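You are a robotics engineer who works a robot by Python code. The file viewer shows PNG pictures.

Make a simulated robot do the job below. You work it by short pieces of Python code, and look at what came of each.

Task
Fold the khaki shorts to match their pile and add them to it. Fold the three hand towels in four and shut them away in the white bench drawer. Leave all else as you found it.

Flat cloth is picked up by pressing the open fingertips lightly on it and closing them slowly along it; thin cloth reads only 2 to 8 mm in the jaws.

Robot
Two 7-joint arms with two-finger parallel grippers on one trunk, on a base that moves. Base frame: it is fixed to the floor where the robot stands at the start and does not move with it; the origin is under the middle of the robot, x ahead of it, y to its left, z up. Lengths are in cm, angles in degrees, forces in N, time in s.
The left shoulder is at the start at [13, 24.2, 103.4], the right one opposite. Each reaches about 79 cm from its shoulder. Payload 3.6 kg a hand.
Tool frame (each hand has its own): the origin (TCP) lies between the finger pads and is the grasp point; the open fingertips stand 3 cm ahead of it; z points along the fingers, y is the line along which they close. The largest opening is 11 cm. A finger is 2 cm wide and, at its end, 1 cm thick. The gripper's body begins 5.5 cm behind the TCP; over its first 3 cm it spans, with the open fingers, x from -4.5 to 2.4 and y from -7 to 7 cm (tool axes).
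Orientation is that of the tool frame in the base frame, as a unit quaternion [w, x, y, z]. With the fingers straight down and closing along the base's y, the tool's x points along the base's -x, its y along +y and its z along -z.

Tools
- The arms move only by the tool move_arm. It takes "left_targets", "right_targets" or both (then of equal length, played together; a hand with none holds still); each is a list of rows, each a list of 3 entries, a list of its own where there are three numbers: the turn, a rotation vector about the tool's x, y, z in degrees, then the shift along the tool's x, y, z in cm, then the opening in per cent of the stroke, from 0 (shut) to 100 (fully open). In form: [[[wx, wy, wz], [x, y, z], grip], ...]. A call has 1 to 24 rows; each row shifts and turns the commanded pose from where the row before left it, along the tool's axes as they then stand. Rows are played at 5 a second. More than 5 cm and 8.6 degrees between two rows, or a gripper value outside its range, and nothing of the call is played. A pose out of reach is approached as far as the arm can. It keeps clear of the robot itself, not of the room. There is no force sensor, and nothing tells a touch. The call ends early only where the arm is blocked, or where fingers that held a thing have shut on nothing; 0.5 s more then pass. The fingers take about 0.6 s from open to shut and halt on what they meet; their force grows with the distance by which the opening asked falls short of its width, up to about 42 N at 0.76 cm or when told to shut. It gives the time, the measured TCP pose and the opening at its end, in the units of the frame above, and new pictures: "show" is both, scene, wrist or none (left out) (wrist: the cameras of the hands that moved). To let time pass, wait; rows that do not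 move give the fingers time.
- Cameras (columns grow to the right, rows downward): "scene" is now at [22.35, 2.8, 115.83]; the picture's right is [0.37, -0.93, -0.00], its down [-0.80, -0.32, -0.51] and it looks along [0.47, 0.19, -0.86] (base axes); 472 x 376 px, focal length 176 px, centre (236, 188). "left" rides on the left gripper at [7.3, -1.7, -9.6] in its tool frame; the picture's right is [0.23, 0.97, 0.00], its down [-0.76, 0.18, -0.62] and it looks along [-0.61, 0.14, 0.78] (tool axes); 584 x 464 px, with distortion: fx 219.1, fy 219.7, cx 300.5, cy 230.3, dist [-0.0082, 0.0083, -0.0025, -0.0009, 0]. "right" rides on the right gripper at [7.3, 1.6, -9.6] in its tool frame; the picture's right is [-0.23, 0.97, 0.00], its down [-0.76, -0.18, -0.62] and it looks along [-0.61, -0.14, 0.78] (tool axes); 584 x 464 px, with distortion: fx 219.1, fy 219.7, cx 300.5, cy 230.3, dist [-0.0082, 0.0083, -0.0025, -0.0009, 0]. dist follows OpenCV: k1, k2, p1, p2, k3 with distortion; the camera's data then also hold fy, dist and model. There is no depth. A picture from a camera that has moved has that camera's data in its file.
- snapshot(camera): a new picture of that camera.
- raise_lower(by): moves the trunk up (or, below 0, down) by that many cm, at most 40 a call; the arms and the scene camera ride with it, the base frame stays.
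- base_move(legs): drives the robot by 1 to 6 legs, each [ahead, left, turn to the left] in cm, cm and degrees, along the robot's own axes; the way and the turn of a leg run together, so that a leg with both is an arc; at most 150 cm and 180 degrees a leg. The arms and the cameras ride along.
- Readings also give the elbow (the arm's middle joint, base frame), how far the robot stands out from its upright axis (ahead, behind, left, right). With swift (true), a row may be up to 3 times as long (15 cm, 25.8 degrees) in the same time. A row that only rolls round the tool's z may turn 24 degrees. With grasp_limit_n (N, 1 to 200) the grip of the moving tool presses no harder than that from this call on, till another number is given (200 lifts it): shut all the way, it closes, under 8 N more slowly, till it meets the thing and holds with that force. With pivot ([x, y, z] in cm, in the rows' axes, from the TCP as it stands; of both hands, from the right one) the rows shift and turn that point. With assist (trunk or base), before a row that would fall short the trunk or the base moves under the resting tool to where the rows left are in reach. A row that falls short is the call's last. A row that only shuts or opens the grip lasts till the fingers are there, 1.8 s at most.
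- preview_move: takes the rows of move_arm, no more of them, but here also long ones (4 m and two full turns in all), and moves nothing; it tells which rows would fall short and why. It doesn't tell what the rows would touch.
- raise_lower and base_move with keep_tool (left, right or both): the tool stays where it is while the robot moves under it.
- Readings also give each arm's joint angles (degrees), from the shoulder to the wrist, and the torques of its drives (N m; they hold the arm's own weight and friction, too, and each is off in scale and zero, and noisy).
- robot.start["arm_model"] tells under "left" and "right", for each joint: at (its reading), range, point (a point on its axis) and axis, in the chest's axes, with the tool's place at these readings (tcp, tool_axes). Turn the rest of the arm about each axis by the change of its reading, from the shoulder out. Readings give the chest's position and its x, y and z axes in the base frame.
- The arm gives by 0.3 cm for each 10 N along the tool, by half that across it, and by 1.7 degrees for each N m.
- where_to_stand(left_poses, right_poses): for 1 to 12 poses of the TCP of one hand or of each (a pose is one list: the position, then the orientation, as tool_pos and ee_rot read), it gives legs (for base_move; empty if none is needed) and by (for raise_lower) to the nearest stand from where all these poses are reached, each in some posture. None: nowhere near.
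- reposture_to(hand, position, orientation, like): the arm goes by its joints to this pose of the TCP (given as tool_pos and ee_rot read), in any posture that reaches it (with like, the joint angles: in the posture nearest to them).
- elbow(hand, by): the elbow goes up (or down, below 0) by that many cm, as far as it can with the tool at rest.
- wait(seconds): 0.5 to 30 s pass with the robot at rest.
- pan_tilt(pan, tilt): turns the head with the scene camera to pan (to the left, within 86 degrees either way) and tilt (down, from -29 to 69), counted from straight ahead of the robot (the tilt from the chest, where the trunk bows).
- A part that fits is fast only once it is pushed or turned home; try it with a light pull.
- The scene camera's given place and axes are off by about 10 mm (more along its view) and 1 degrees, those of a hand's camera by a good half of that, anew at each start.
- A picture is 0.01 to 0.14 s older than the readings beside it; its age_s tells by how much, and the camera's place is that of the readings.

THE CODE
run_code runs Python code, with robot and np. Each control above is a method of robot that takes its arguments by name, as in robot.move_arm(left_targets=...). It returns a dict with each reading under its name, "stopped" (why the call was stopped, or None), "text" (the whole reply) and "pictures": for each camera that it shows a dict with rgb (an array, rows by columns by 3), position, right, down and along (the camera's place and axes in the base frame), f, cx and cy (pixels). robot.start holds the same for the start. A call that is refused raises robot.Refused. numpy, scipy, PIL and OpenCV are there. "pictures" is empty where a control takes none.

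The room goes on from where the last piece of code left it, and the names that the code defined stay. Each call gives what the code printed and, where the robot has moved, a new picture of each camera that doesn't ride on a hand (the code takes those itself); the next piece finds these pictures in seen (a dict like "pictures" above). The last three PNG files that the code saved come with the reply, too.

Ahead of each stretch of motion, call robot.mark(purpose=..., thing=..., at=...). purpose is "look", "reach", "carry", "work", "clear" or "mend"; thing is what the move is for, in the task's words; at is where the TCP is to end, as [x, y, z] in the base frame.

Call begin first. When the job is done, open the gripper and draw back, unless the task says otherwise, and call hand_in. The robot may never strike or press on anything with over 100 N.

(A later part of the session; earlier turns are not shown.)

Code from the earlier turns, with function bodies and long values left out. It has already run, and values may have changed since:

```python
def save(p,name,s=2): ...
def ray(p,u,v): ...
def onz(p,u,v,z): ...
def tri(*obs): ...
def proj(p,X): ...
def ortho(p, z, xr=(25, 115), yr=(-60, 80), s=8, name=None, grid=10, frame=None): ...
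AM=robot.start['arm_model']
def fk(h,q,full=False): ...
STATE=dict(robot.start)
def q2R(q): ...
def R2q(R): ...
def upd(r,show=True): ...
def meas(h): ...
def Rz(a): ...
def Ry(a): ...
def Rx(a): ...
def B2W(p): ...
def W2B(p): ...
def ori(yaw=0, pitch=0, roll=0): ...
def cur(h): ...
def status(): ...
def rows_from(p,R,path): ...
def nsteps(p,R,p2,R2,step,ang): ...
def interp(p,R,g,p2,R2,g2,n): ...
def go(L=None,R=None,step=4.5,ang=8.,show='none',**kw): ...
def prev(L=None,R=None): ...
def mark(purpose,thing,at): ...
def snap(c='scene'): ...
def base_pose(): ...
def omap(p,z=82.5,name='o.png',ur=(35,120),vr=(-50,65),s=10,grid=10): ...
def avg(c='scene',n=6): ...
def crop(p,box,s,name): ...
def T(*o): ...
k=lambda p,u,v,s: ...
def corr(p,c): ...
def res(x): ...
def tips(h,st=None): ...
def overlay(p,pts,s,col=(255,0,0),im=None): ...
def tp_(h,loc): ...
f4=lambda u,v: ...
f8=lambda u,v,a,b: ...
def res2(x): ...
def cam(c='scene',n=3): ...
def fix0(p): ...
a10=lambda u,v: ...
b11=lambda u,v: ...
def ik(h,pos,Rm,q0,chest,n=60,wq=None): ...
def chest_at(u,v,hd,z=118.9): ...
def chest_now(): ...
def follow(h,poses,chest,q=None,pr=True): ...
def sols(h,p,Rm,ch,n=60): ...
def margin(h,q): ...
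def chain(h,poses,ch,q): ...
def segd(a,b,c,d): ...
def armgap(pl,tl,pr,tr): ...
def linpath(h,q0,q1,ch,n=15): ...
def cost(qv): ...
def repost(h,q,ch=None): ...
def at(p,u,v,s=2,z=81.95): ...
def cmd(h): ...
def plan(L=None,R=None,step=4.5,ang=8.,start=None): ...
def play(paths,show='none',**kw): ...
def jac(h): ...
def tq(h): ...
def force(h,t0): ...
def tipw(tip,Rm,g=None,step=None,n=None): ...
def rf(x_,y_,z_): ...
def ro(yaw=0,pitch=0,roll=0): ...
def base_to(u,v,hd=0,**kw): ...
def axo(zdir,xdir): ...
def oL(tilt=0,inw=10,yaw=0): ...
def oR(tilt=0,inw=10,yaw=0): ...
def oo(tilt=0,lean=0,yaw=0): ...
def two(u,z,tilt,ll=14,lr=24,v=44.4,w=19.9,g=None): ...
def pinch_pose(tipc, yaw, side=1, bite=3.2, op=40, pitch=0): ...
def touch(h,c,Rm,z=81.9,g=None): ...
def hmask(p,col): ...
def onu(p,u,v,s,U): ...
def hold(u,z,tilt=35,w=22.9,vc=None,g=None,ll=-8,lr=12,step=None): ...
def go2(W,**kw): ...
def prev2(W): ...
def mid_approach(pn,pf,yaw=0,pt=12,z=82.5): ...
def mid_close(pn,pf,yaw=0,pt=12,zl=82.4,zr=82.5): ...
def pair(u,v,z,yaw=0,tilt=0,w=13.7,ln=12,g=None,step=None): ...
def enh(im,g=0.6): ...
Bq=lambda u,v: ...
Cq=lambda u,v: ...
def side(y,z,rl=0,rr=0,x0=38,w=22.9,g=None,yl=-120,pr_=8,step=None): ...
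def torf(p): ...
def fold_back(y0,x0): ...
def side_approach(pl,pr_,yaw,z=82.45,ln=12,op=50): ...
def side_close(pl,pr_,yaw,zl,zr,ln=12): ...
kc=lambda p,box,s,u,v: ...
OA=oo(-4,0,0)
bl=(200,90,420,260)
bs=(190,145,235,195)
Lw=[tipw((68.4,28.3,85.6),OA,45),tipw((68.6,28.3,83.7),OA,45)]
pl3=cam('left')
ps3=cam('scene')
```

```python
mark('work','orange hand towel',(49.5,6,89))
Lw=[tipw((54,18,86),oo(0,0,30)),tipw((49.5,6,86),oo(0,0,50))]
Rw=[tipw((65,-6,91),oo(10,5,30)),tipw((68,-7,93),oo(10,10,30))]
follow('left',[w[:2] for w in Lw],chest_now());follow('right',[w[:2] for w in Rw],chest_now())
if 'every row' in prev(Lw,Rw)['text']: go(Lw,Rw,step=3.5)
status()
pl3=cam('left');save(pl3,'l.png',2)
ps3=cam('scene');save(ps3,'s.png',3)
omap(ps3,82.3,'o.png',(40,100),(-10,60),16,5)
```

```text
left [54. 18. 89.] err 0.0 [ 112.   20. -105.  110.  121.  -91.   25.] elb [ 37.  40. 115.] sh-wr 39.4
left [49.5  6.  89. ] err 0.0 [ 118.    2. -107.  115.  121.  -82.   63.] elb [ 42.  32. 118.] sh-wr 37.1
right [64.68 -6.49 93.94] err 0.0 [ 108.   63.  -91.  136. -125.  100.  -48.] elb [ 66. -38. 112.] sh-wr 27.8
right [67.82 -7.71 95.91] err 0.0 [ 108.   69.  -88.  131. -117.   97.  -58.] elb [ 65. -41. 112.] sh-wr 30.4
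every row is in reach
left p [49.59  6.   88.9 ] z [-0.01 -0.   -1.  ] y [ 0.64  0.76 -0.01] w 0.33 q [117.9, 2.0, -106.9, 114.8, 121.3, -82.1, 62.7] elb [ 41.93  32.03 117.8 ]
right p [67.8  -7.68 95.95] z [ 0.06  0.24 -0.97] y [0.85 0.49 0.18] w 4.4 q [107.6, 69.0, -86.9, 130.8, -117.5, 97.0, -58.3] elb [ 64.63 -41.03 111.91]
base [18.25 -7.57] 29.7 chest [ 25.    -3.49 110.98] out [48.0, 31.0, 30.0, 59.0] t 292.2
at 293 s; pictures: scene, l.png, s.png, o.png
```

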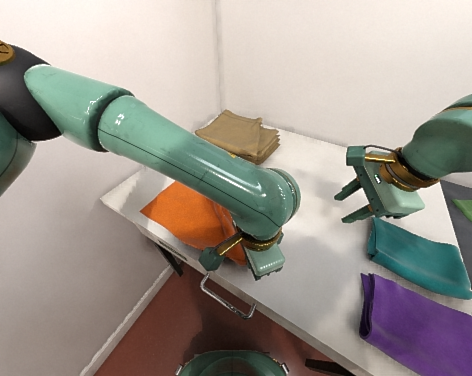

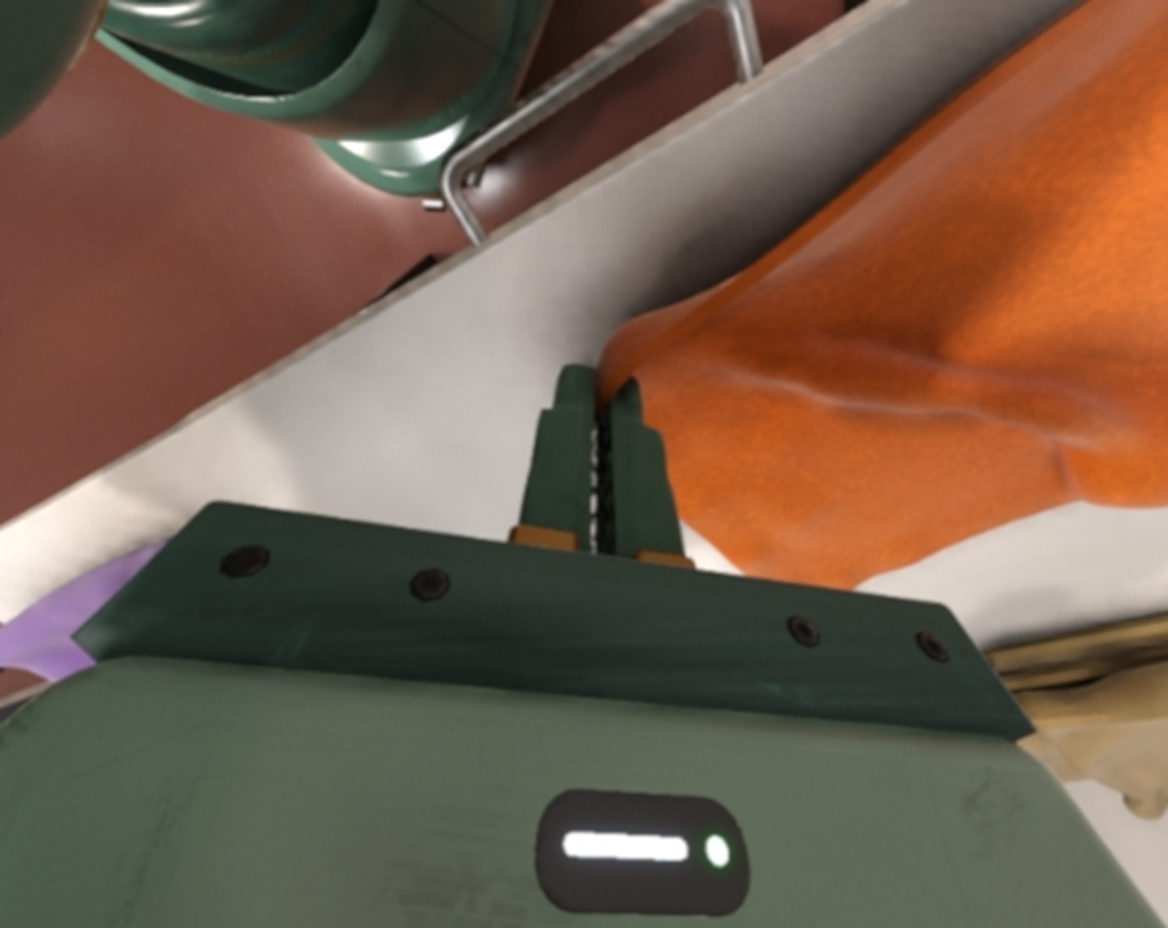

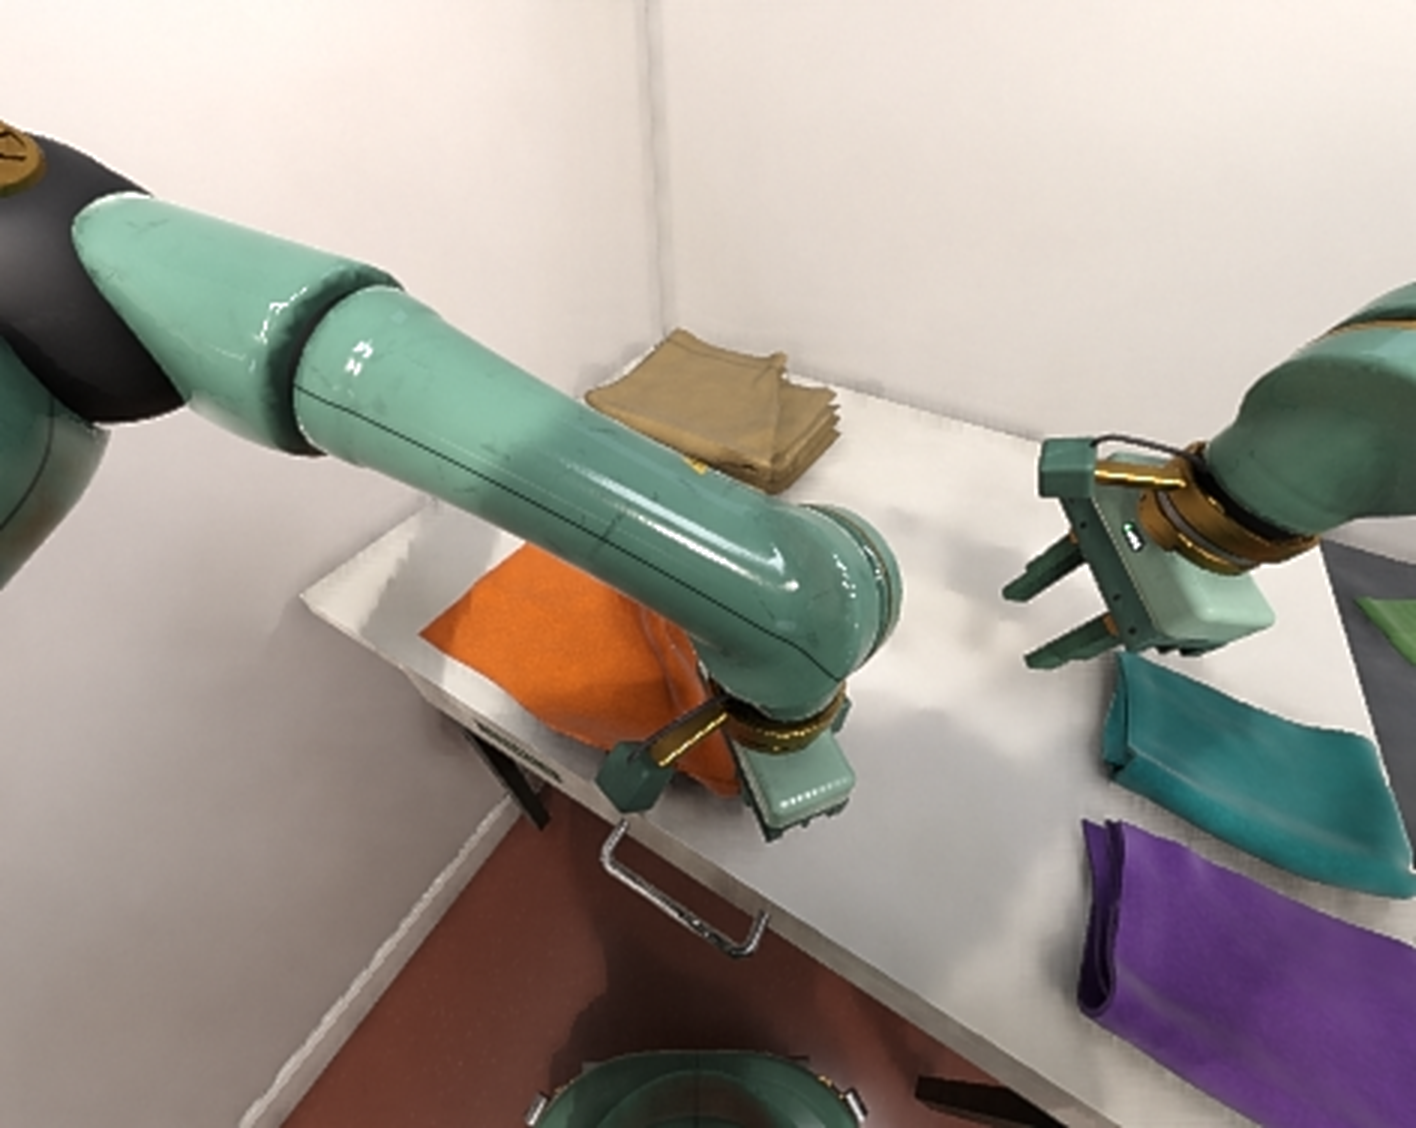

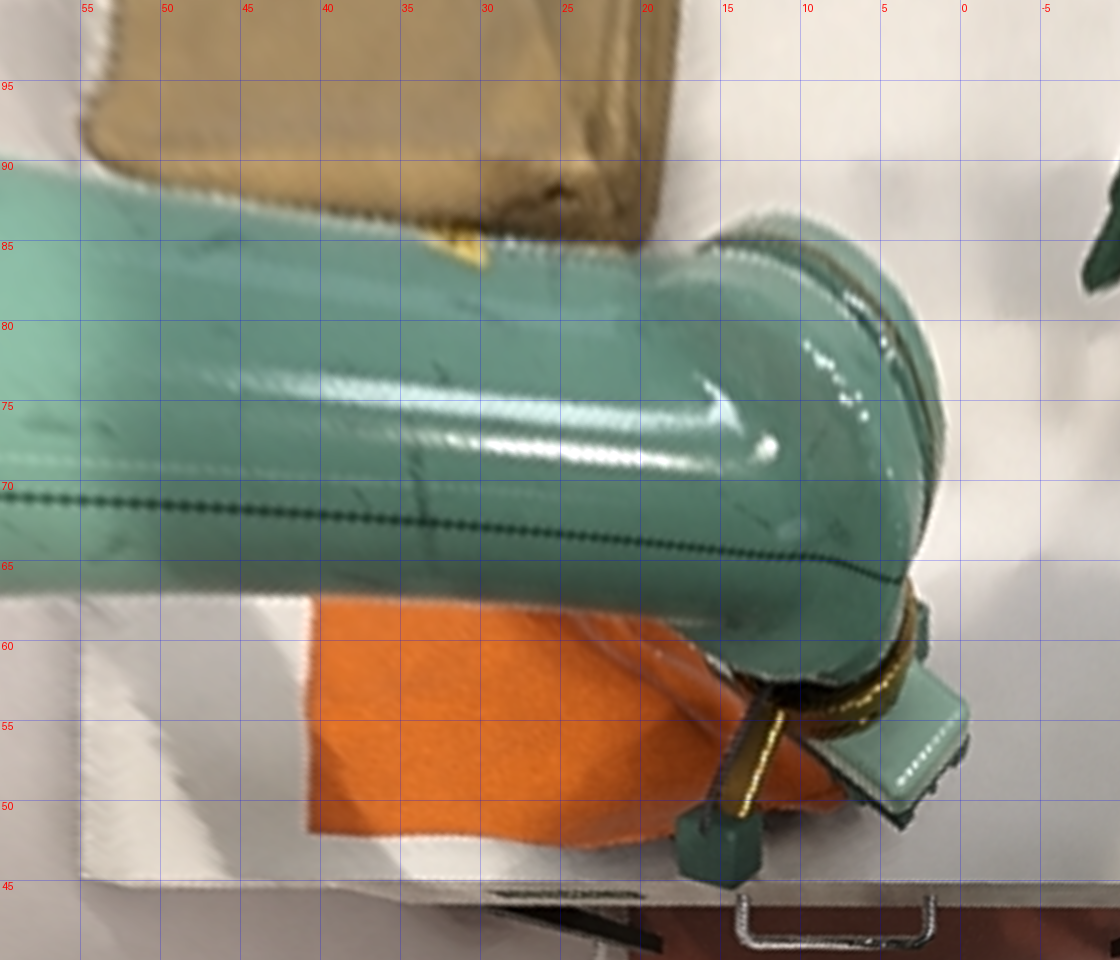

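```python
for xy in [(684,522),(715,545),(745,574),(860,585),(930,553),(1000,525),(1080,500),(1160,506),(800,615)]:
    print(xy,at(pl3,*xy,2,82.1).round(1))
pr3=cam('right');save(pr3,'r.png',2)
omap(pl3,82.2,'o.png',(40,100),(-10,60),16,5)
```

```text
(684, 522) [60.4  5.6 82.1]
(715, 545) [62.9  6.5 82.1]
(745, 574) [66.2  7.3 82.1]
(860, 585) [70.5 13.3 82.1]
(930, 553) [69.1 17.2 82.1]
(1000, 525) [68.2 20.6 82.1]
(1080, 500) [67.9 24.  82.1]
(1160, 506) [70.2 27.6 82.1]
(800, 615) [72.1  9.4 82.1]
at 293 s; pictures: r.png, o.png
```

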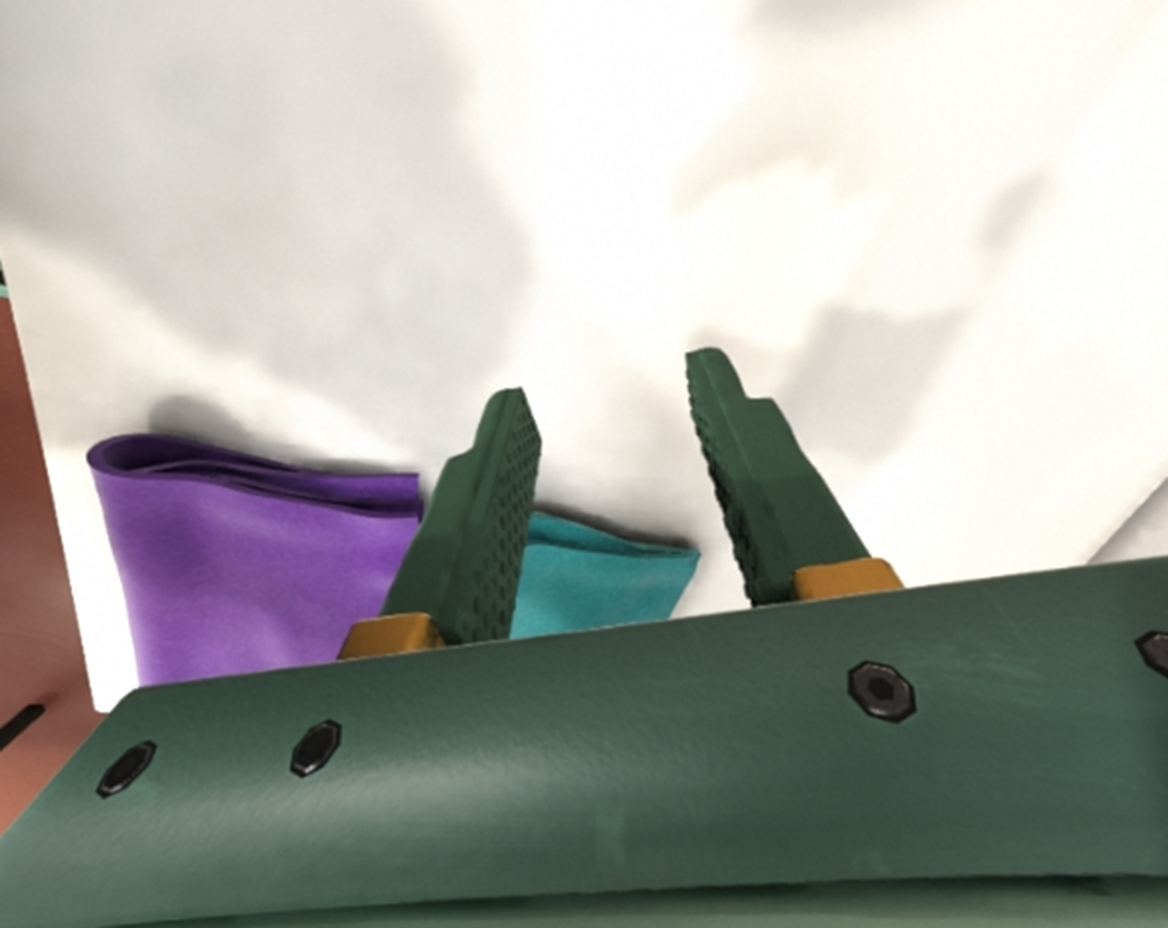

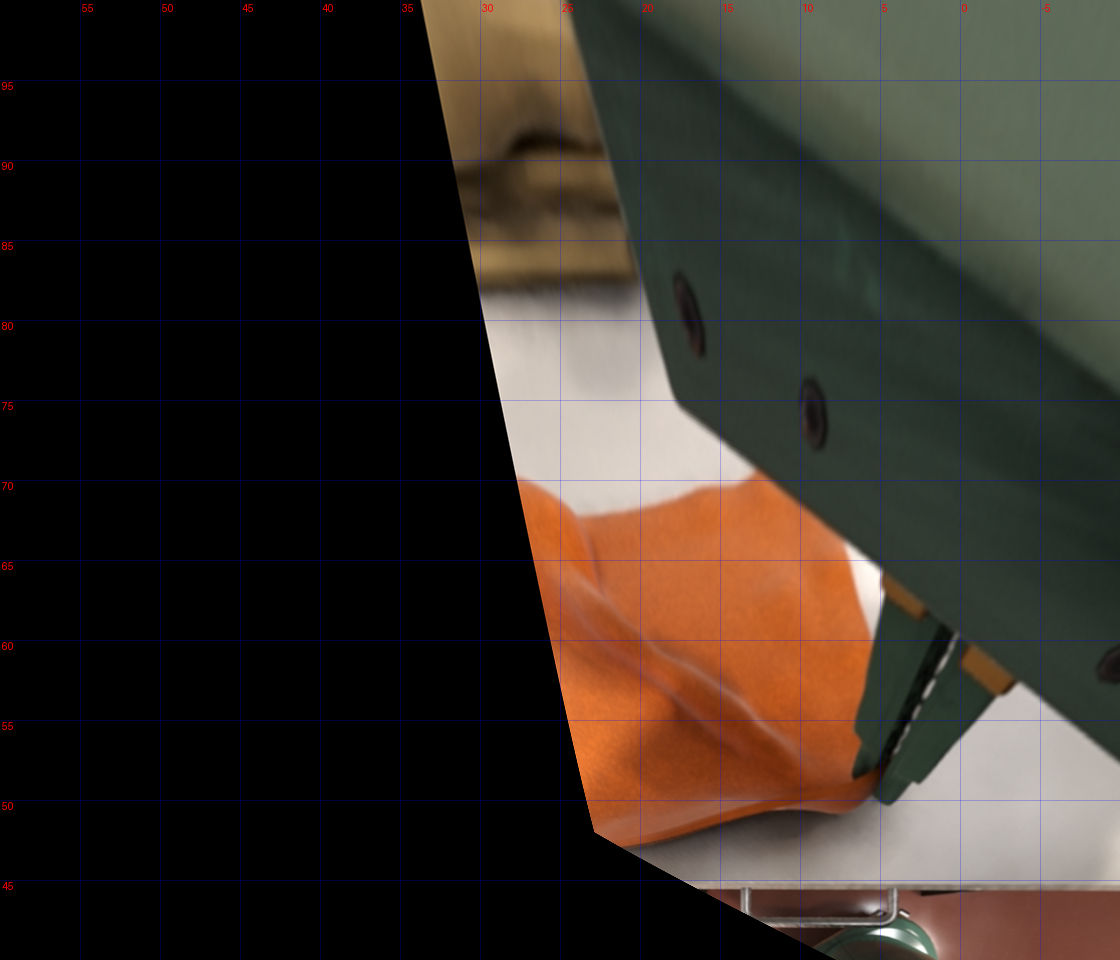

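```python
c,cc,OB=pinch_pose((72,9),40,1,3.2,40,8)
mark('reach','orange hand towel',(c[0],c[1],89))
Rw=[tipw((72,-1,91),ori(-15,10),40),tipw(c+[0,0,87],OB,40)]
follow('right',[w[:2] for w in Rw],chest_now())
if 'every row' in prev(None,Rw)['text']: go(None,Rw)
status()
pr4=cam('right');save(pr4,'r.png',2)
omap(pr4,82.2,'o.png',(45,90),(-10,45),20,5)
```

```text
right [71.5  -0.87 93.95] err 0.0 [ 115.   44. -101.  113. -127.  107. -101.] elb [ 69. -29. 115.] sh-wr 37.9
right [71.04  9.5  89.97] err 0.0 [ 110.   30. -103.   98. -119.   91. -148.] elb [ 70. -21. 113.] sh-wr 43.7
every row is in reach
left p [49.63  6.04 88.91] z [-0.01 -0.   -1.  ] y [ 0.65  0.76 -0.01] w 0.33 q [117.9, 2.1, -106.8, 114.8, 121.3, -82.1, 62.6] elb [ 41.84  32.15 117.8 ]
right p [71.04  9.54 90.02] z [ 0.11  0.09 -0.99] y [-0.64  0.77 -0.  ] w 4.4 q [110.7, 29.6, -103.3, 98.5, -118.4, 90.2, -147.7] elb [ 69.68 -20.67 113.79]
base [18.25 -7.57] 29.7 chest [ 25.    -3.49 110.98] out [58.0, 31.0, 30.0, 44.0] t 296.1
at 296 s; pictures: scene, r.png, o.png
```

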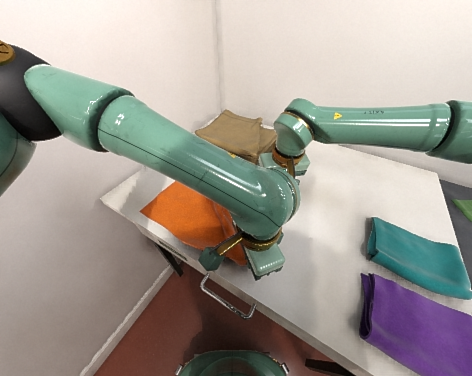

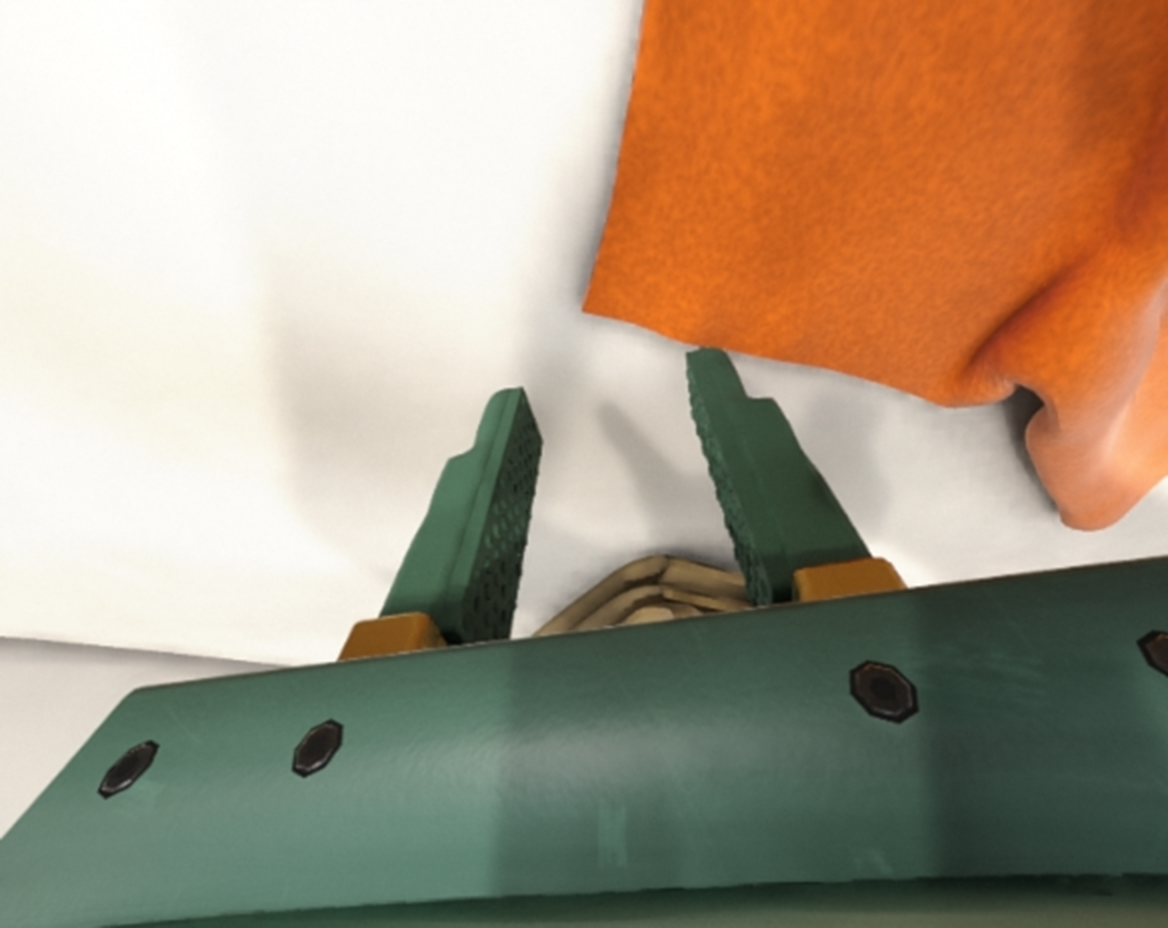

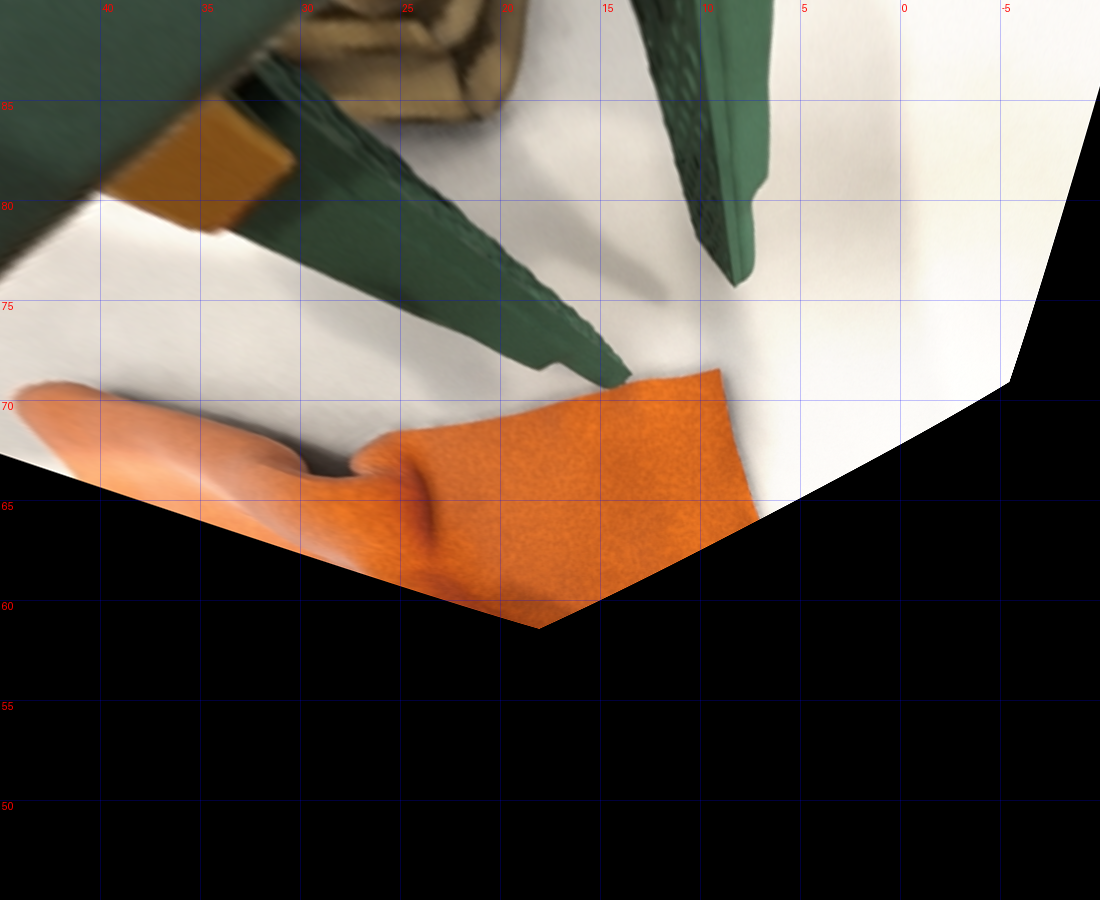

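```python
B=at(pr4,583,311,2,82.15);print(B)
c,cc,OB=pinch_pose(B[:2],54,1,3.0,40,5)
go(None,[tipw(c+[0,0,83.4],OB,40)],step=3)
f=touch('right',c,OB,81.95)
pr5=cam('right');enh(crop(pr5,(200,110,420,280),5,'c1.png'),0.9).save('c1.png')
```

```text
[71.58  9.11 82.15]
right touch [70.78  9.37 84.94] [70.76  9.38 85.22] [0.99 1.15 5.86]
at 298 s; pictures: scene, c1.png
```

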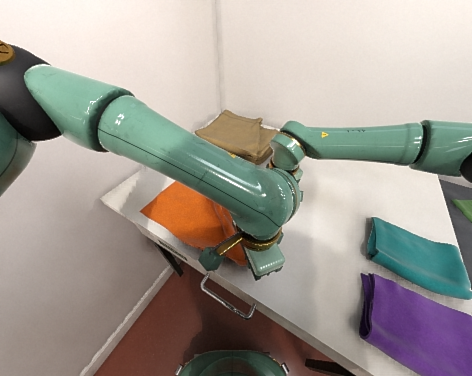

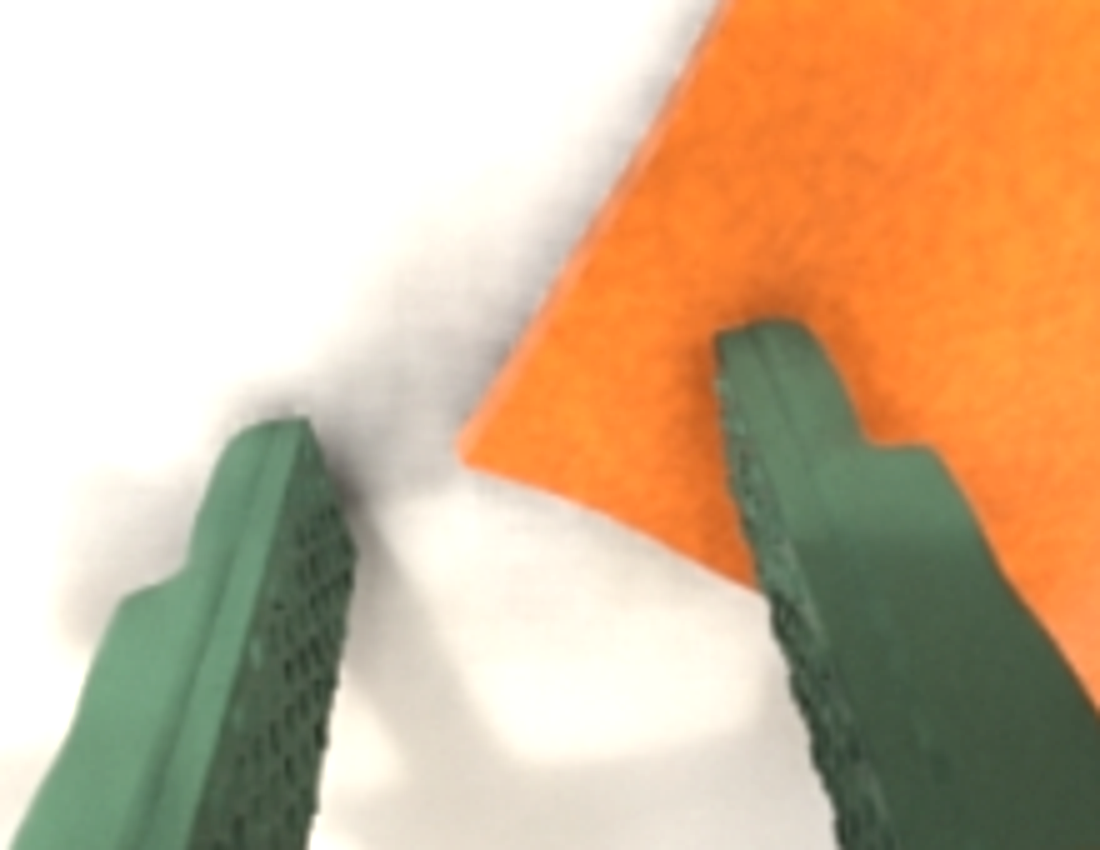

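```python
go(None,[tipw(cc+[0,0,81.95],OB,0,None,6),(None,None,0,None,2)])
print(STATE['right_gripper_width'])
if STATE['right_gripper_width']>0.2:
    mark('work','orange hand towel',(72.3,5,91))
    go([tipw((50,3,88),ori(-25,0))],[tipw((72.3,4,88),ori(25,6))],step=3)
status()
pr5=cam('right');save(pr5,'r.png',2);pl5=cam('left');save(pl5,'l.png',2)
def sb(v,z,rl=0,rr=0,u0=50,w=23.0,g=None,yl=-15,yr=15,pl=4,pr_=10,step=None):
    return tipw((u0,v,z),Rx(rl)@Ry(-pl)@ori(yl),g,step),tipw((u0+w,v,z),Rx(rr)@Ry(-pr_)@ori(yr),g,step)
def path(v0): return [sb(v0-29,99.5,10,10),sb(v0-20,97,-20,0),sb(v0-13,95,-18,0),sb(v0-6.5,90.5,-18,0),sb(v0-1.2,83.5,-18,0)]
def evalp(W,ch):
    out=[]
    for i,h in enumerate(('left','right')):
        q=STATE[h+'_joint angles'];E=0;mx=0;mn=99;ev=-99;lim=99;rg=np.array(AM[h]['range'])
        for w in W:
            if w[i] is None: continue
            q,e,pts=ik(h,w[i][0],w[i][1],q,ch);d=np.linalg.norm(pts[5]-pts[1])
            E=max(E,e);mx=max(mx,d);mn=min(mn,d);ev=max(ev,pts[3][1]);lim=min(lim,np.min(np.minimum(q-rg[:,0],rg[:,1]-q)))
        out.append('%s err %.1f d %.0f-%.0f elbv %.0f lim %.0f'%(h[0],E,mn,mx,ev,lim))
    return ' | '.join(out)
for v0 in (12,18):
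  for bp in [(12,-8,0),(13,-8,10),(15,-8,15),(12,-4,5)]:
    print(v0,bp,evalp([sb(3,88)]+path(v0),chest_at(*bp,111)))
```

```text
0.31
left p [50.11  3.11 90.94] z [-0. -0. -1.] y [ 0.42  0.91 -0.  ] w 0.33 q [123.0, -3.3, -106.0, 111.6, 126.2, -79.4, 77.0] elb [ 42.39  29.03 120.42]
right p [71.96  3.84 91.02] z [ 0.09  0.04 -0.99] y [-0.43  0.9  -0.  ] w 0.24 q [113.1, 38.5, -104.1, 105.1, -118.2, 94.0, -137.6] elb [ 69.6  -25.62 114.41]
base [18.25 -7.57] 29.7 chest [ 25.    -3.48 110.98] out [56.0, 31.0, 30.0, 49.0] t 300.5
12 (12, -8, 0) l err 0.0 d 27-47 elbv 43 lim 5 | r err 4.9 d 49-59 elbv -18 lim 2
12 (13, -8, 10) l err 0.2 d 30-49 elbv 43 lim 2 | r err 0.0 d 44-59 elbv -13 lim 6
12 (15, -8, 15) l err 5.3 d 30-49 elbv 43 lim 2 | r err 0.0 d 40-55 elbv -16 lim 17
12 (12, -4, 5) l err 2.6 d 29-51 elbv 44 lim 2 | r err 0.0 d 47-59 elbv -12 lim 4
18 (12, -8, 0) l err 0.0 d 26-42 elbv 46 lim 5 | r err 9.6 d 51-59 elbv -18 lim 2
18 (13, -8, 10) l err 0.0 d 30-45 elbv 46 lim 9 | r err 3.6 d 46-59 elbv -12 lim 2
18 (15, -8, 15) l err 0.0 d 30-46 elbv 46 lim 6 | r err 0.1 d 42-60 elbv -8 lim 2
18 (12, -4, 5) l err 0.0 d 29-47 elbv 48 lim 7 | r err 4.1 d 48-59 elbv -11 lim 2
at 301 s; pictures: scene, r.png, l.png
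```

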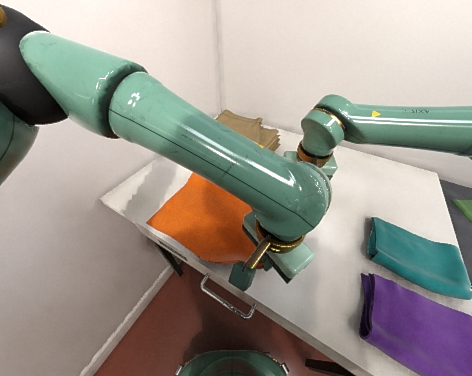

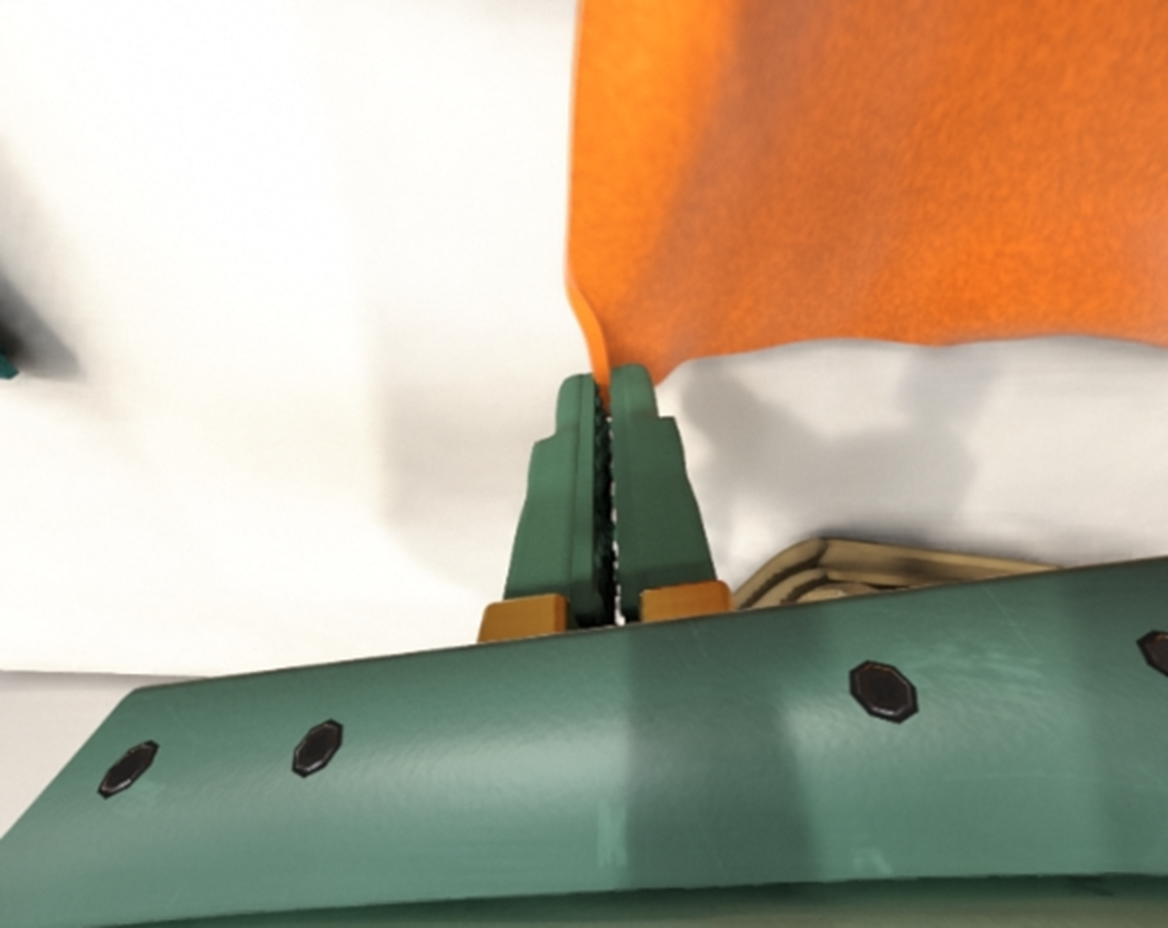

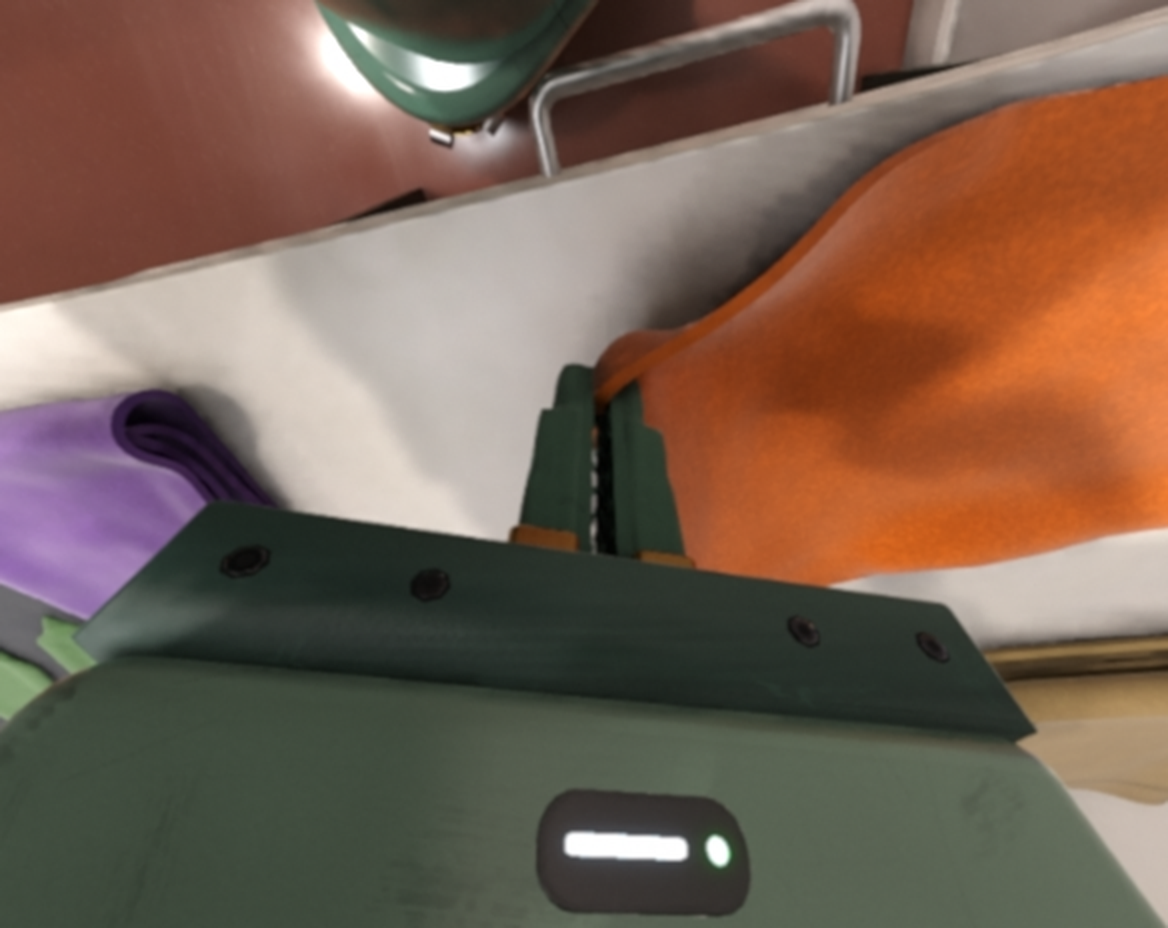

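```python
print(np.array(AM['left']['range']).round(),np.array(AM['right']['range']).round())
def path(v0,rl=-14): return [sb(v0-29,99.5,0,10),sb(v0-20,97,rl,0),sb(v0-13,95,rl,0),sb(v0-6.5,90.5,rl,0),sb(v0-1.2,83.5,rl,0)]
for v0 in (20,23,26):
    print(v0,evalp(path(v0),chest_now()))
W=path(23)
follow('left',[w[0][:2] for w in W],chest_now());follow('right',[w[1][:2] for w in W],chest_now())
ps5=cam('scene');omap(ps5,82.2,'o.png',(40,90),(-10,50),18,5)
```

```text
[[ -66.  170.]
 [ -23.  147.]
 [-147.  147.]
 [   2.  144.]
 [-164.  164.]
 [-164.  164.]
 [-172.  172.]] [[ -66.  170.]
 [ -23.  147.]
 [-147.  147.]
 [   2.  144.]
 [-164.  164.]
 [-164.  164.]
 [-172.  172.]]
20 l err 0.0 d 34-45 elbv 46 lim 3 | r err 0.0 d 34-52 elbv -9 lim 21
23 l err 0.0 d 34-43 elbv 47 lim 9 | r err 0.0 d 35-55 elbv -6 lim 24
26 l err 0.0 d 34-41 elbv 48 lim 14 | r err 0.0 d 36-57 elbv -3 lim 17
left [ 49.79  -6.   102.49] err 0.0 [140. -14. -93. 100. 145. -86.  89.] elb [ 40.  21. 128.] sh-wr 43.1
left [49.79  3.72 99.9 ] err 0.0 [127.  10. -96. 118. 132. -75.  81.] elb [ 38.  35. 123.] sh-wr 36.1
left [49.79 10.72 97.9 ] err 0.0 [123.  22. -99. 122. 130. -77.  73.] elb [ 35.  40. 121.] sh-wr 34.4
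left [49.79 17.22 93.4 ] err 0.0 [ 117.   33. -102.  123.  123.  -78.   64.] elb [ 31.  44. 117.] sh-wr 34.0
left [49.79 22.52 86.4 ] err 0.0 [ 107.   40. -106.  119.  114.  -75.   54.] elb [ 28.  47. 111.] sh-wr 35.4
right [ 72.48  -6.51 102.41] err 0.0 [ 128.   62.  -99.  120. -115.  102. -138.] elb [ 65. -38. 117.] sh-wr 35.0
right [72.48  3.   99.95] err 0.0 [ 125.   38. -103.  105. -117.  106. -134.] elb [ 69. -26. 120.] sh-wr 41.3
right [72.48 10.   97.95] err 0.0 [ 120.   25. -102.   92. -117.  103. -132.] elb [ 69. -19. 119.] sh-wr 45.8
right [72.48 16.5  93.45] err 0.0 [ 113.   13. -103.   78. -118.   99. -132.] elb [ 67. -12. 116.] sh-wr 50.4
right [72.48 21.8  86.45] err 0.0 [ 104.    2. -104.   60. -120.   93. -134.] elb [ 65.  -6. 111.] sh-wr 54.9
at 301 s; pictures: o.png
```

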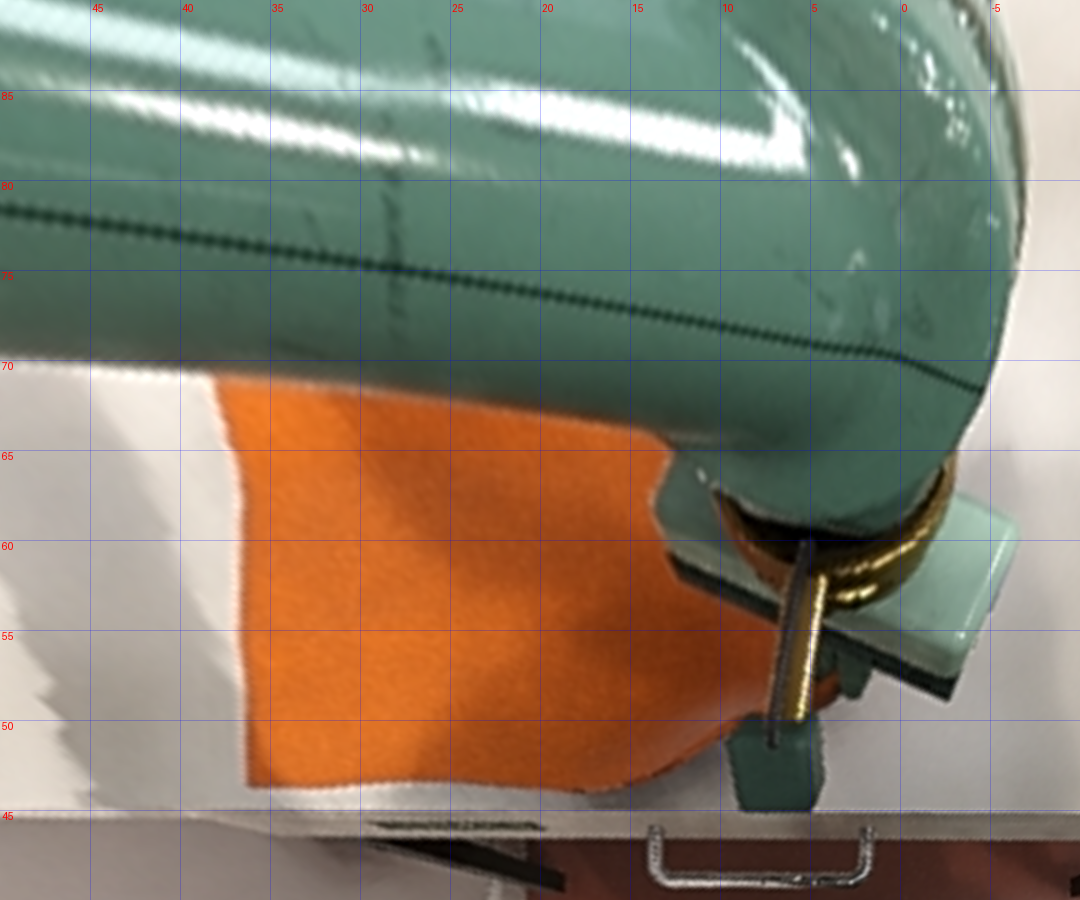

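```python
def sb(v,z,rl=0,rr=0,u0=51.5,w=22.6,g=None,yl=-20,yr=18,pl=4,pr_=10,step=None):
    return tipw((u0,v,z),Rx(rl)@Ry(-pl)@ori(yl),g,step),tipw((u0+w,v,z),Rx(rr)@Ry(-pr_)@ori(yr),g,step)
W=[sb(-3,91,0,5),sb(-7,96,0,8)]
print(evalp(W,chest_now()))
mark('work','orange hand towel',(51.5,-7,99))
if prev2(W): go2(W,step=3)
status()
ps5=cam('scene');omap(ps5,82.2,'o.png',(40,90),(-15,45),18,5)
pr5=cam('right');save(pr5,'r.png',2);pl5=cam('left');save(pl5,'l.png',2)
```

```text
l err 0.0 d 41-44 elbv 23 lim 5 | r err 0.0 d 35-37 elbv -34 lim 24
every row is in reach
left p [51.41 -7.04 98.96] z [ 0.06 -0.   -1.  ] y [0.34 0.94 0.02] w 0.33 q [134.3, -18.1, -95.6, 96.6, 140.0, -85.2, 84.7] elb [ 42.29  19.93 125.31]
right p [73.49 -7.46 99.01] z [ 0.17  0.14 -0.98] y [-0.31  0.95  0.08] w 0.24 q [124.8, 62.7, -102.1, 120.2, -118.0, 99.9, -141.2] elb [ 65.52 -38.56 116.28]
base [18.25 -7.57] 29.7 chest [ 25.    -3.51 110.98] out [51.0, 31.0, 31.0, 58.0] t 302.4
at 303 s; pictures: scene, o.png, r.png, l.png
```

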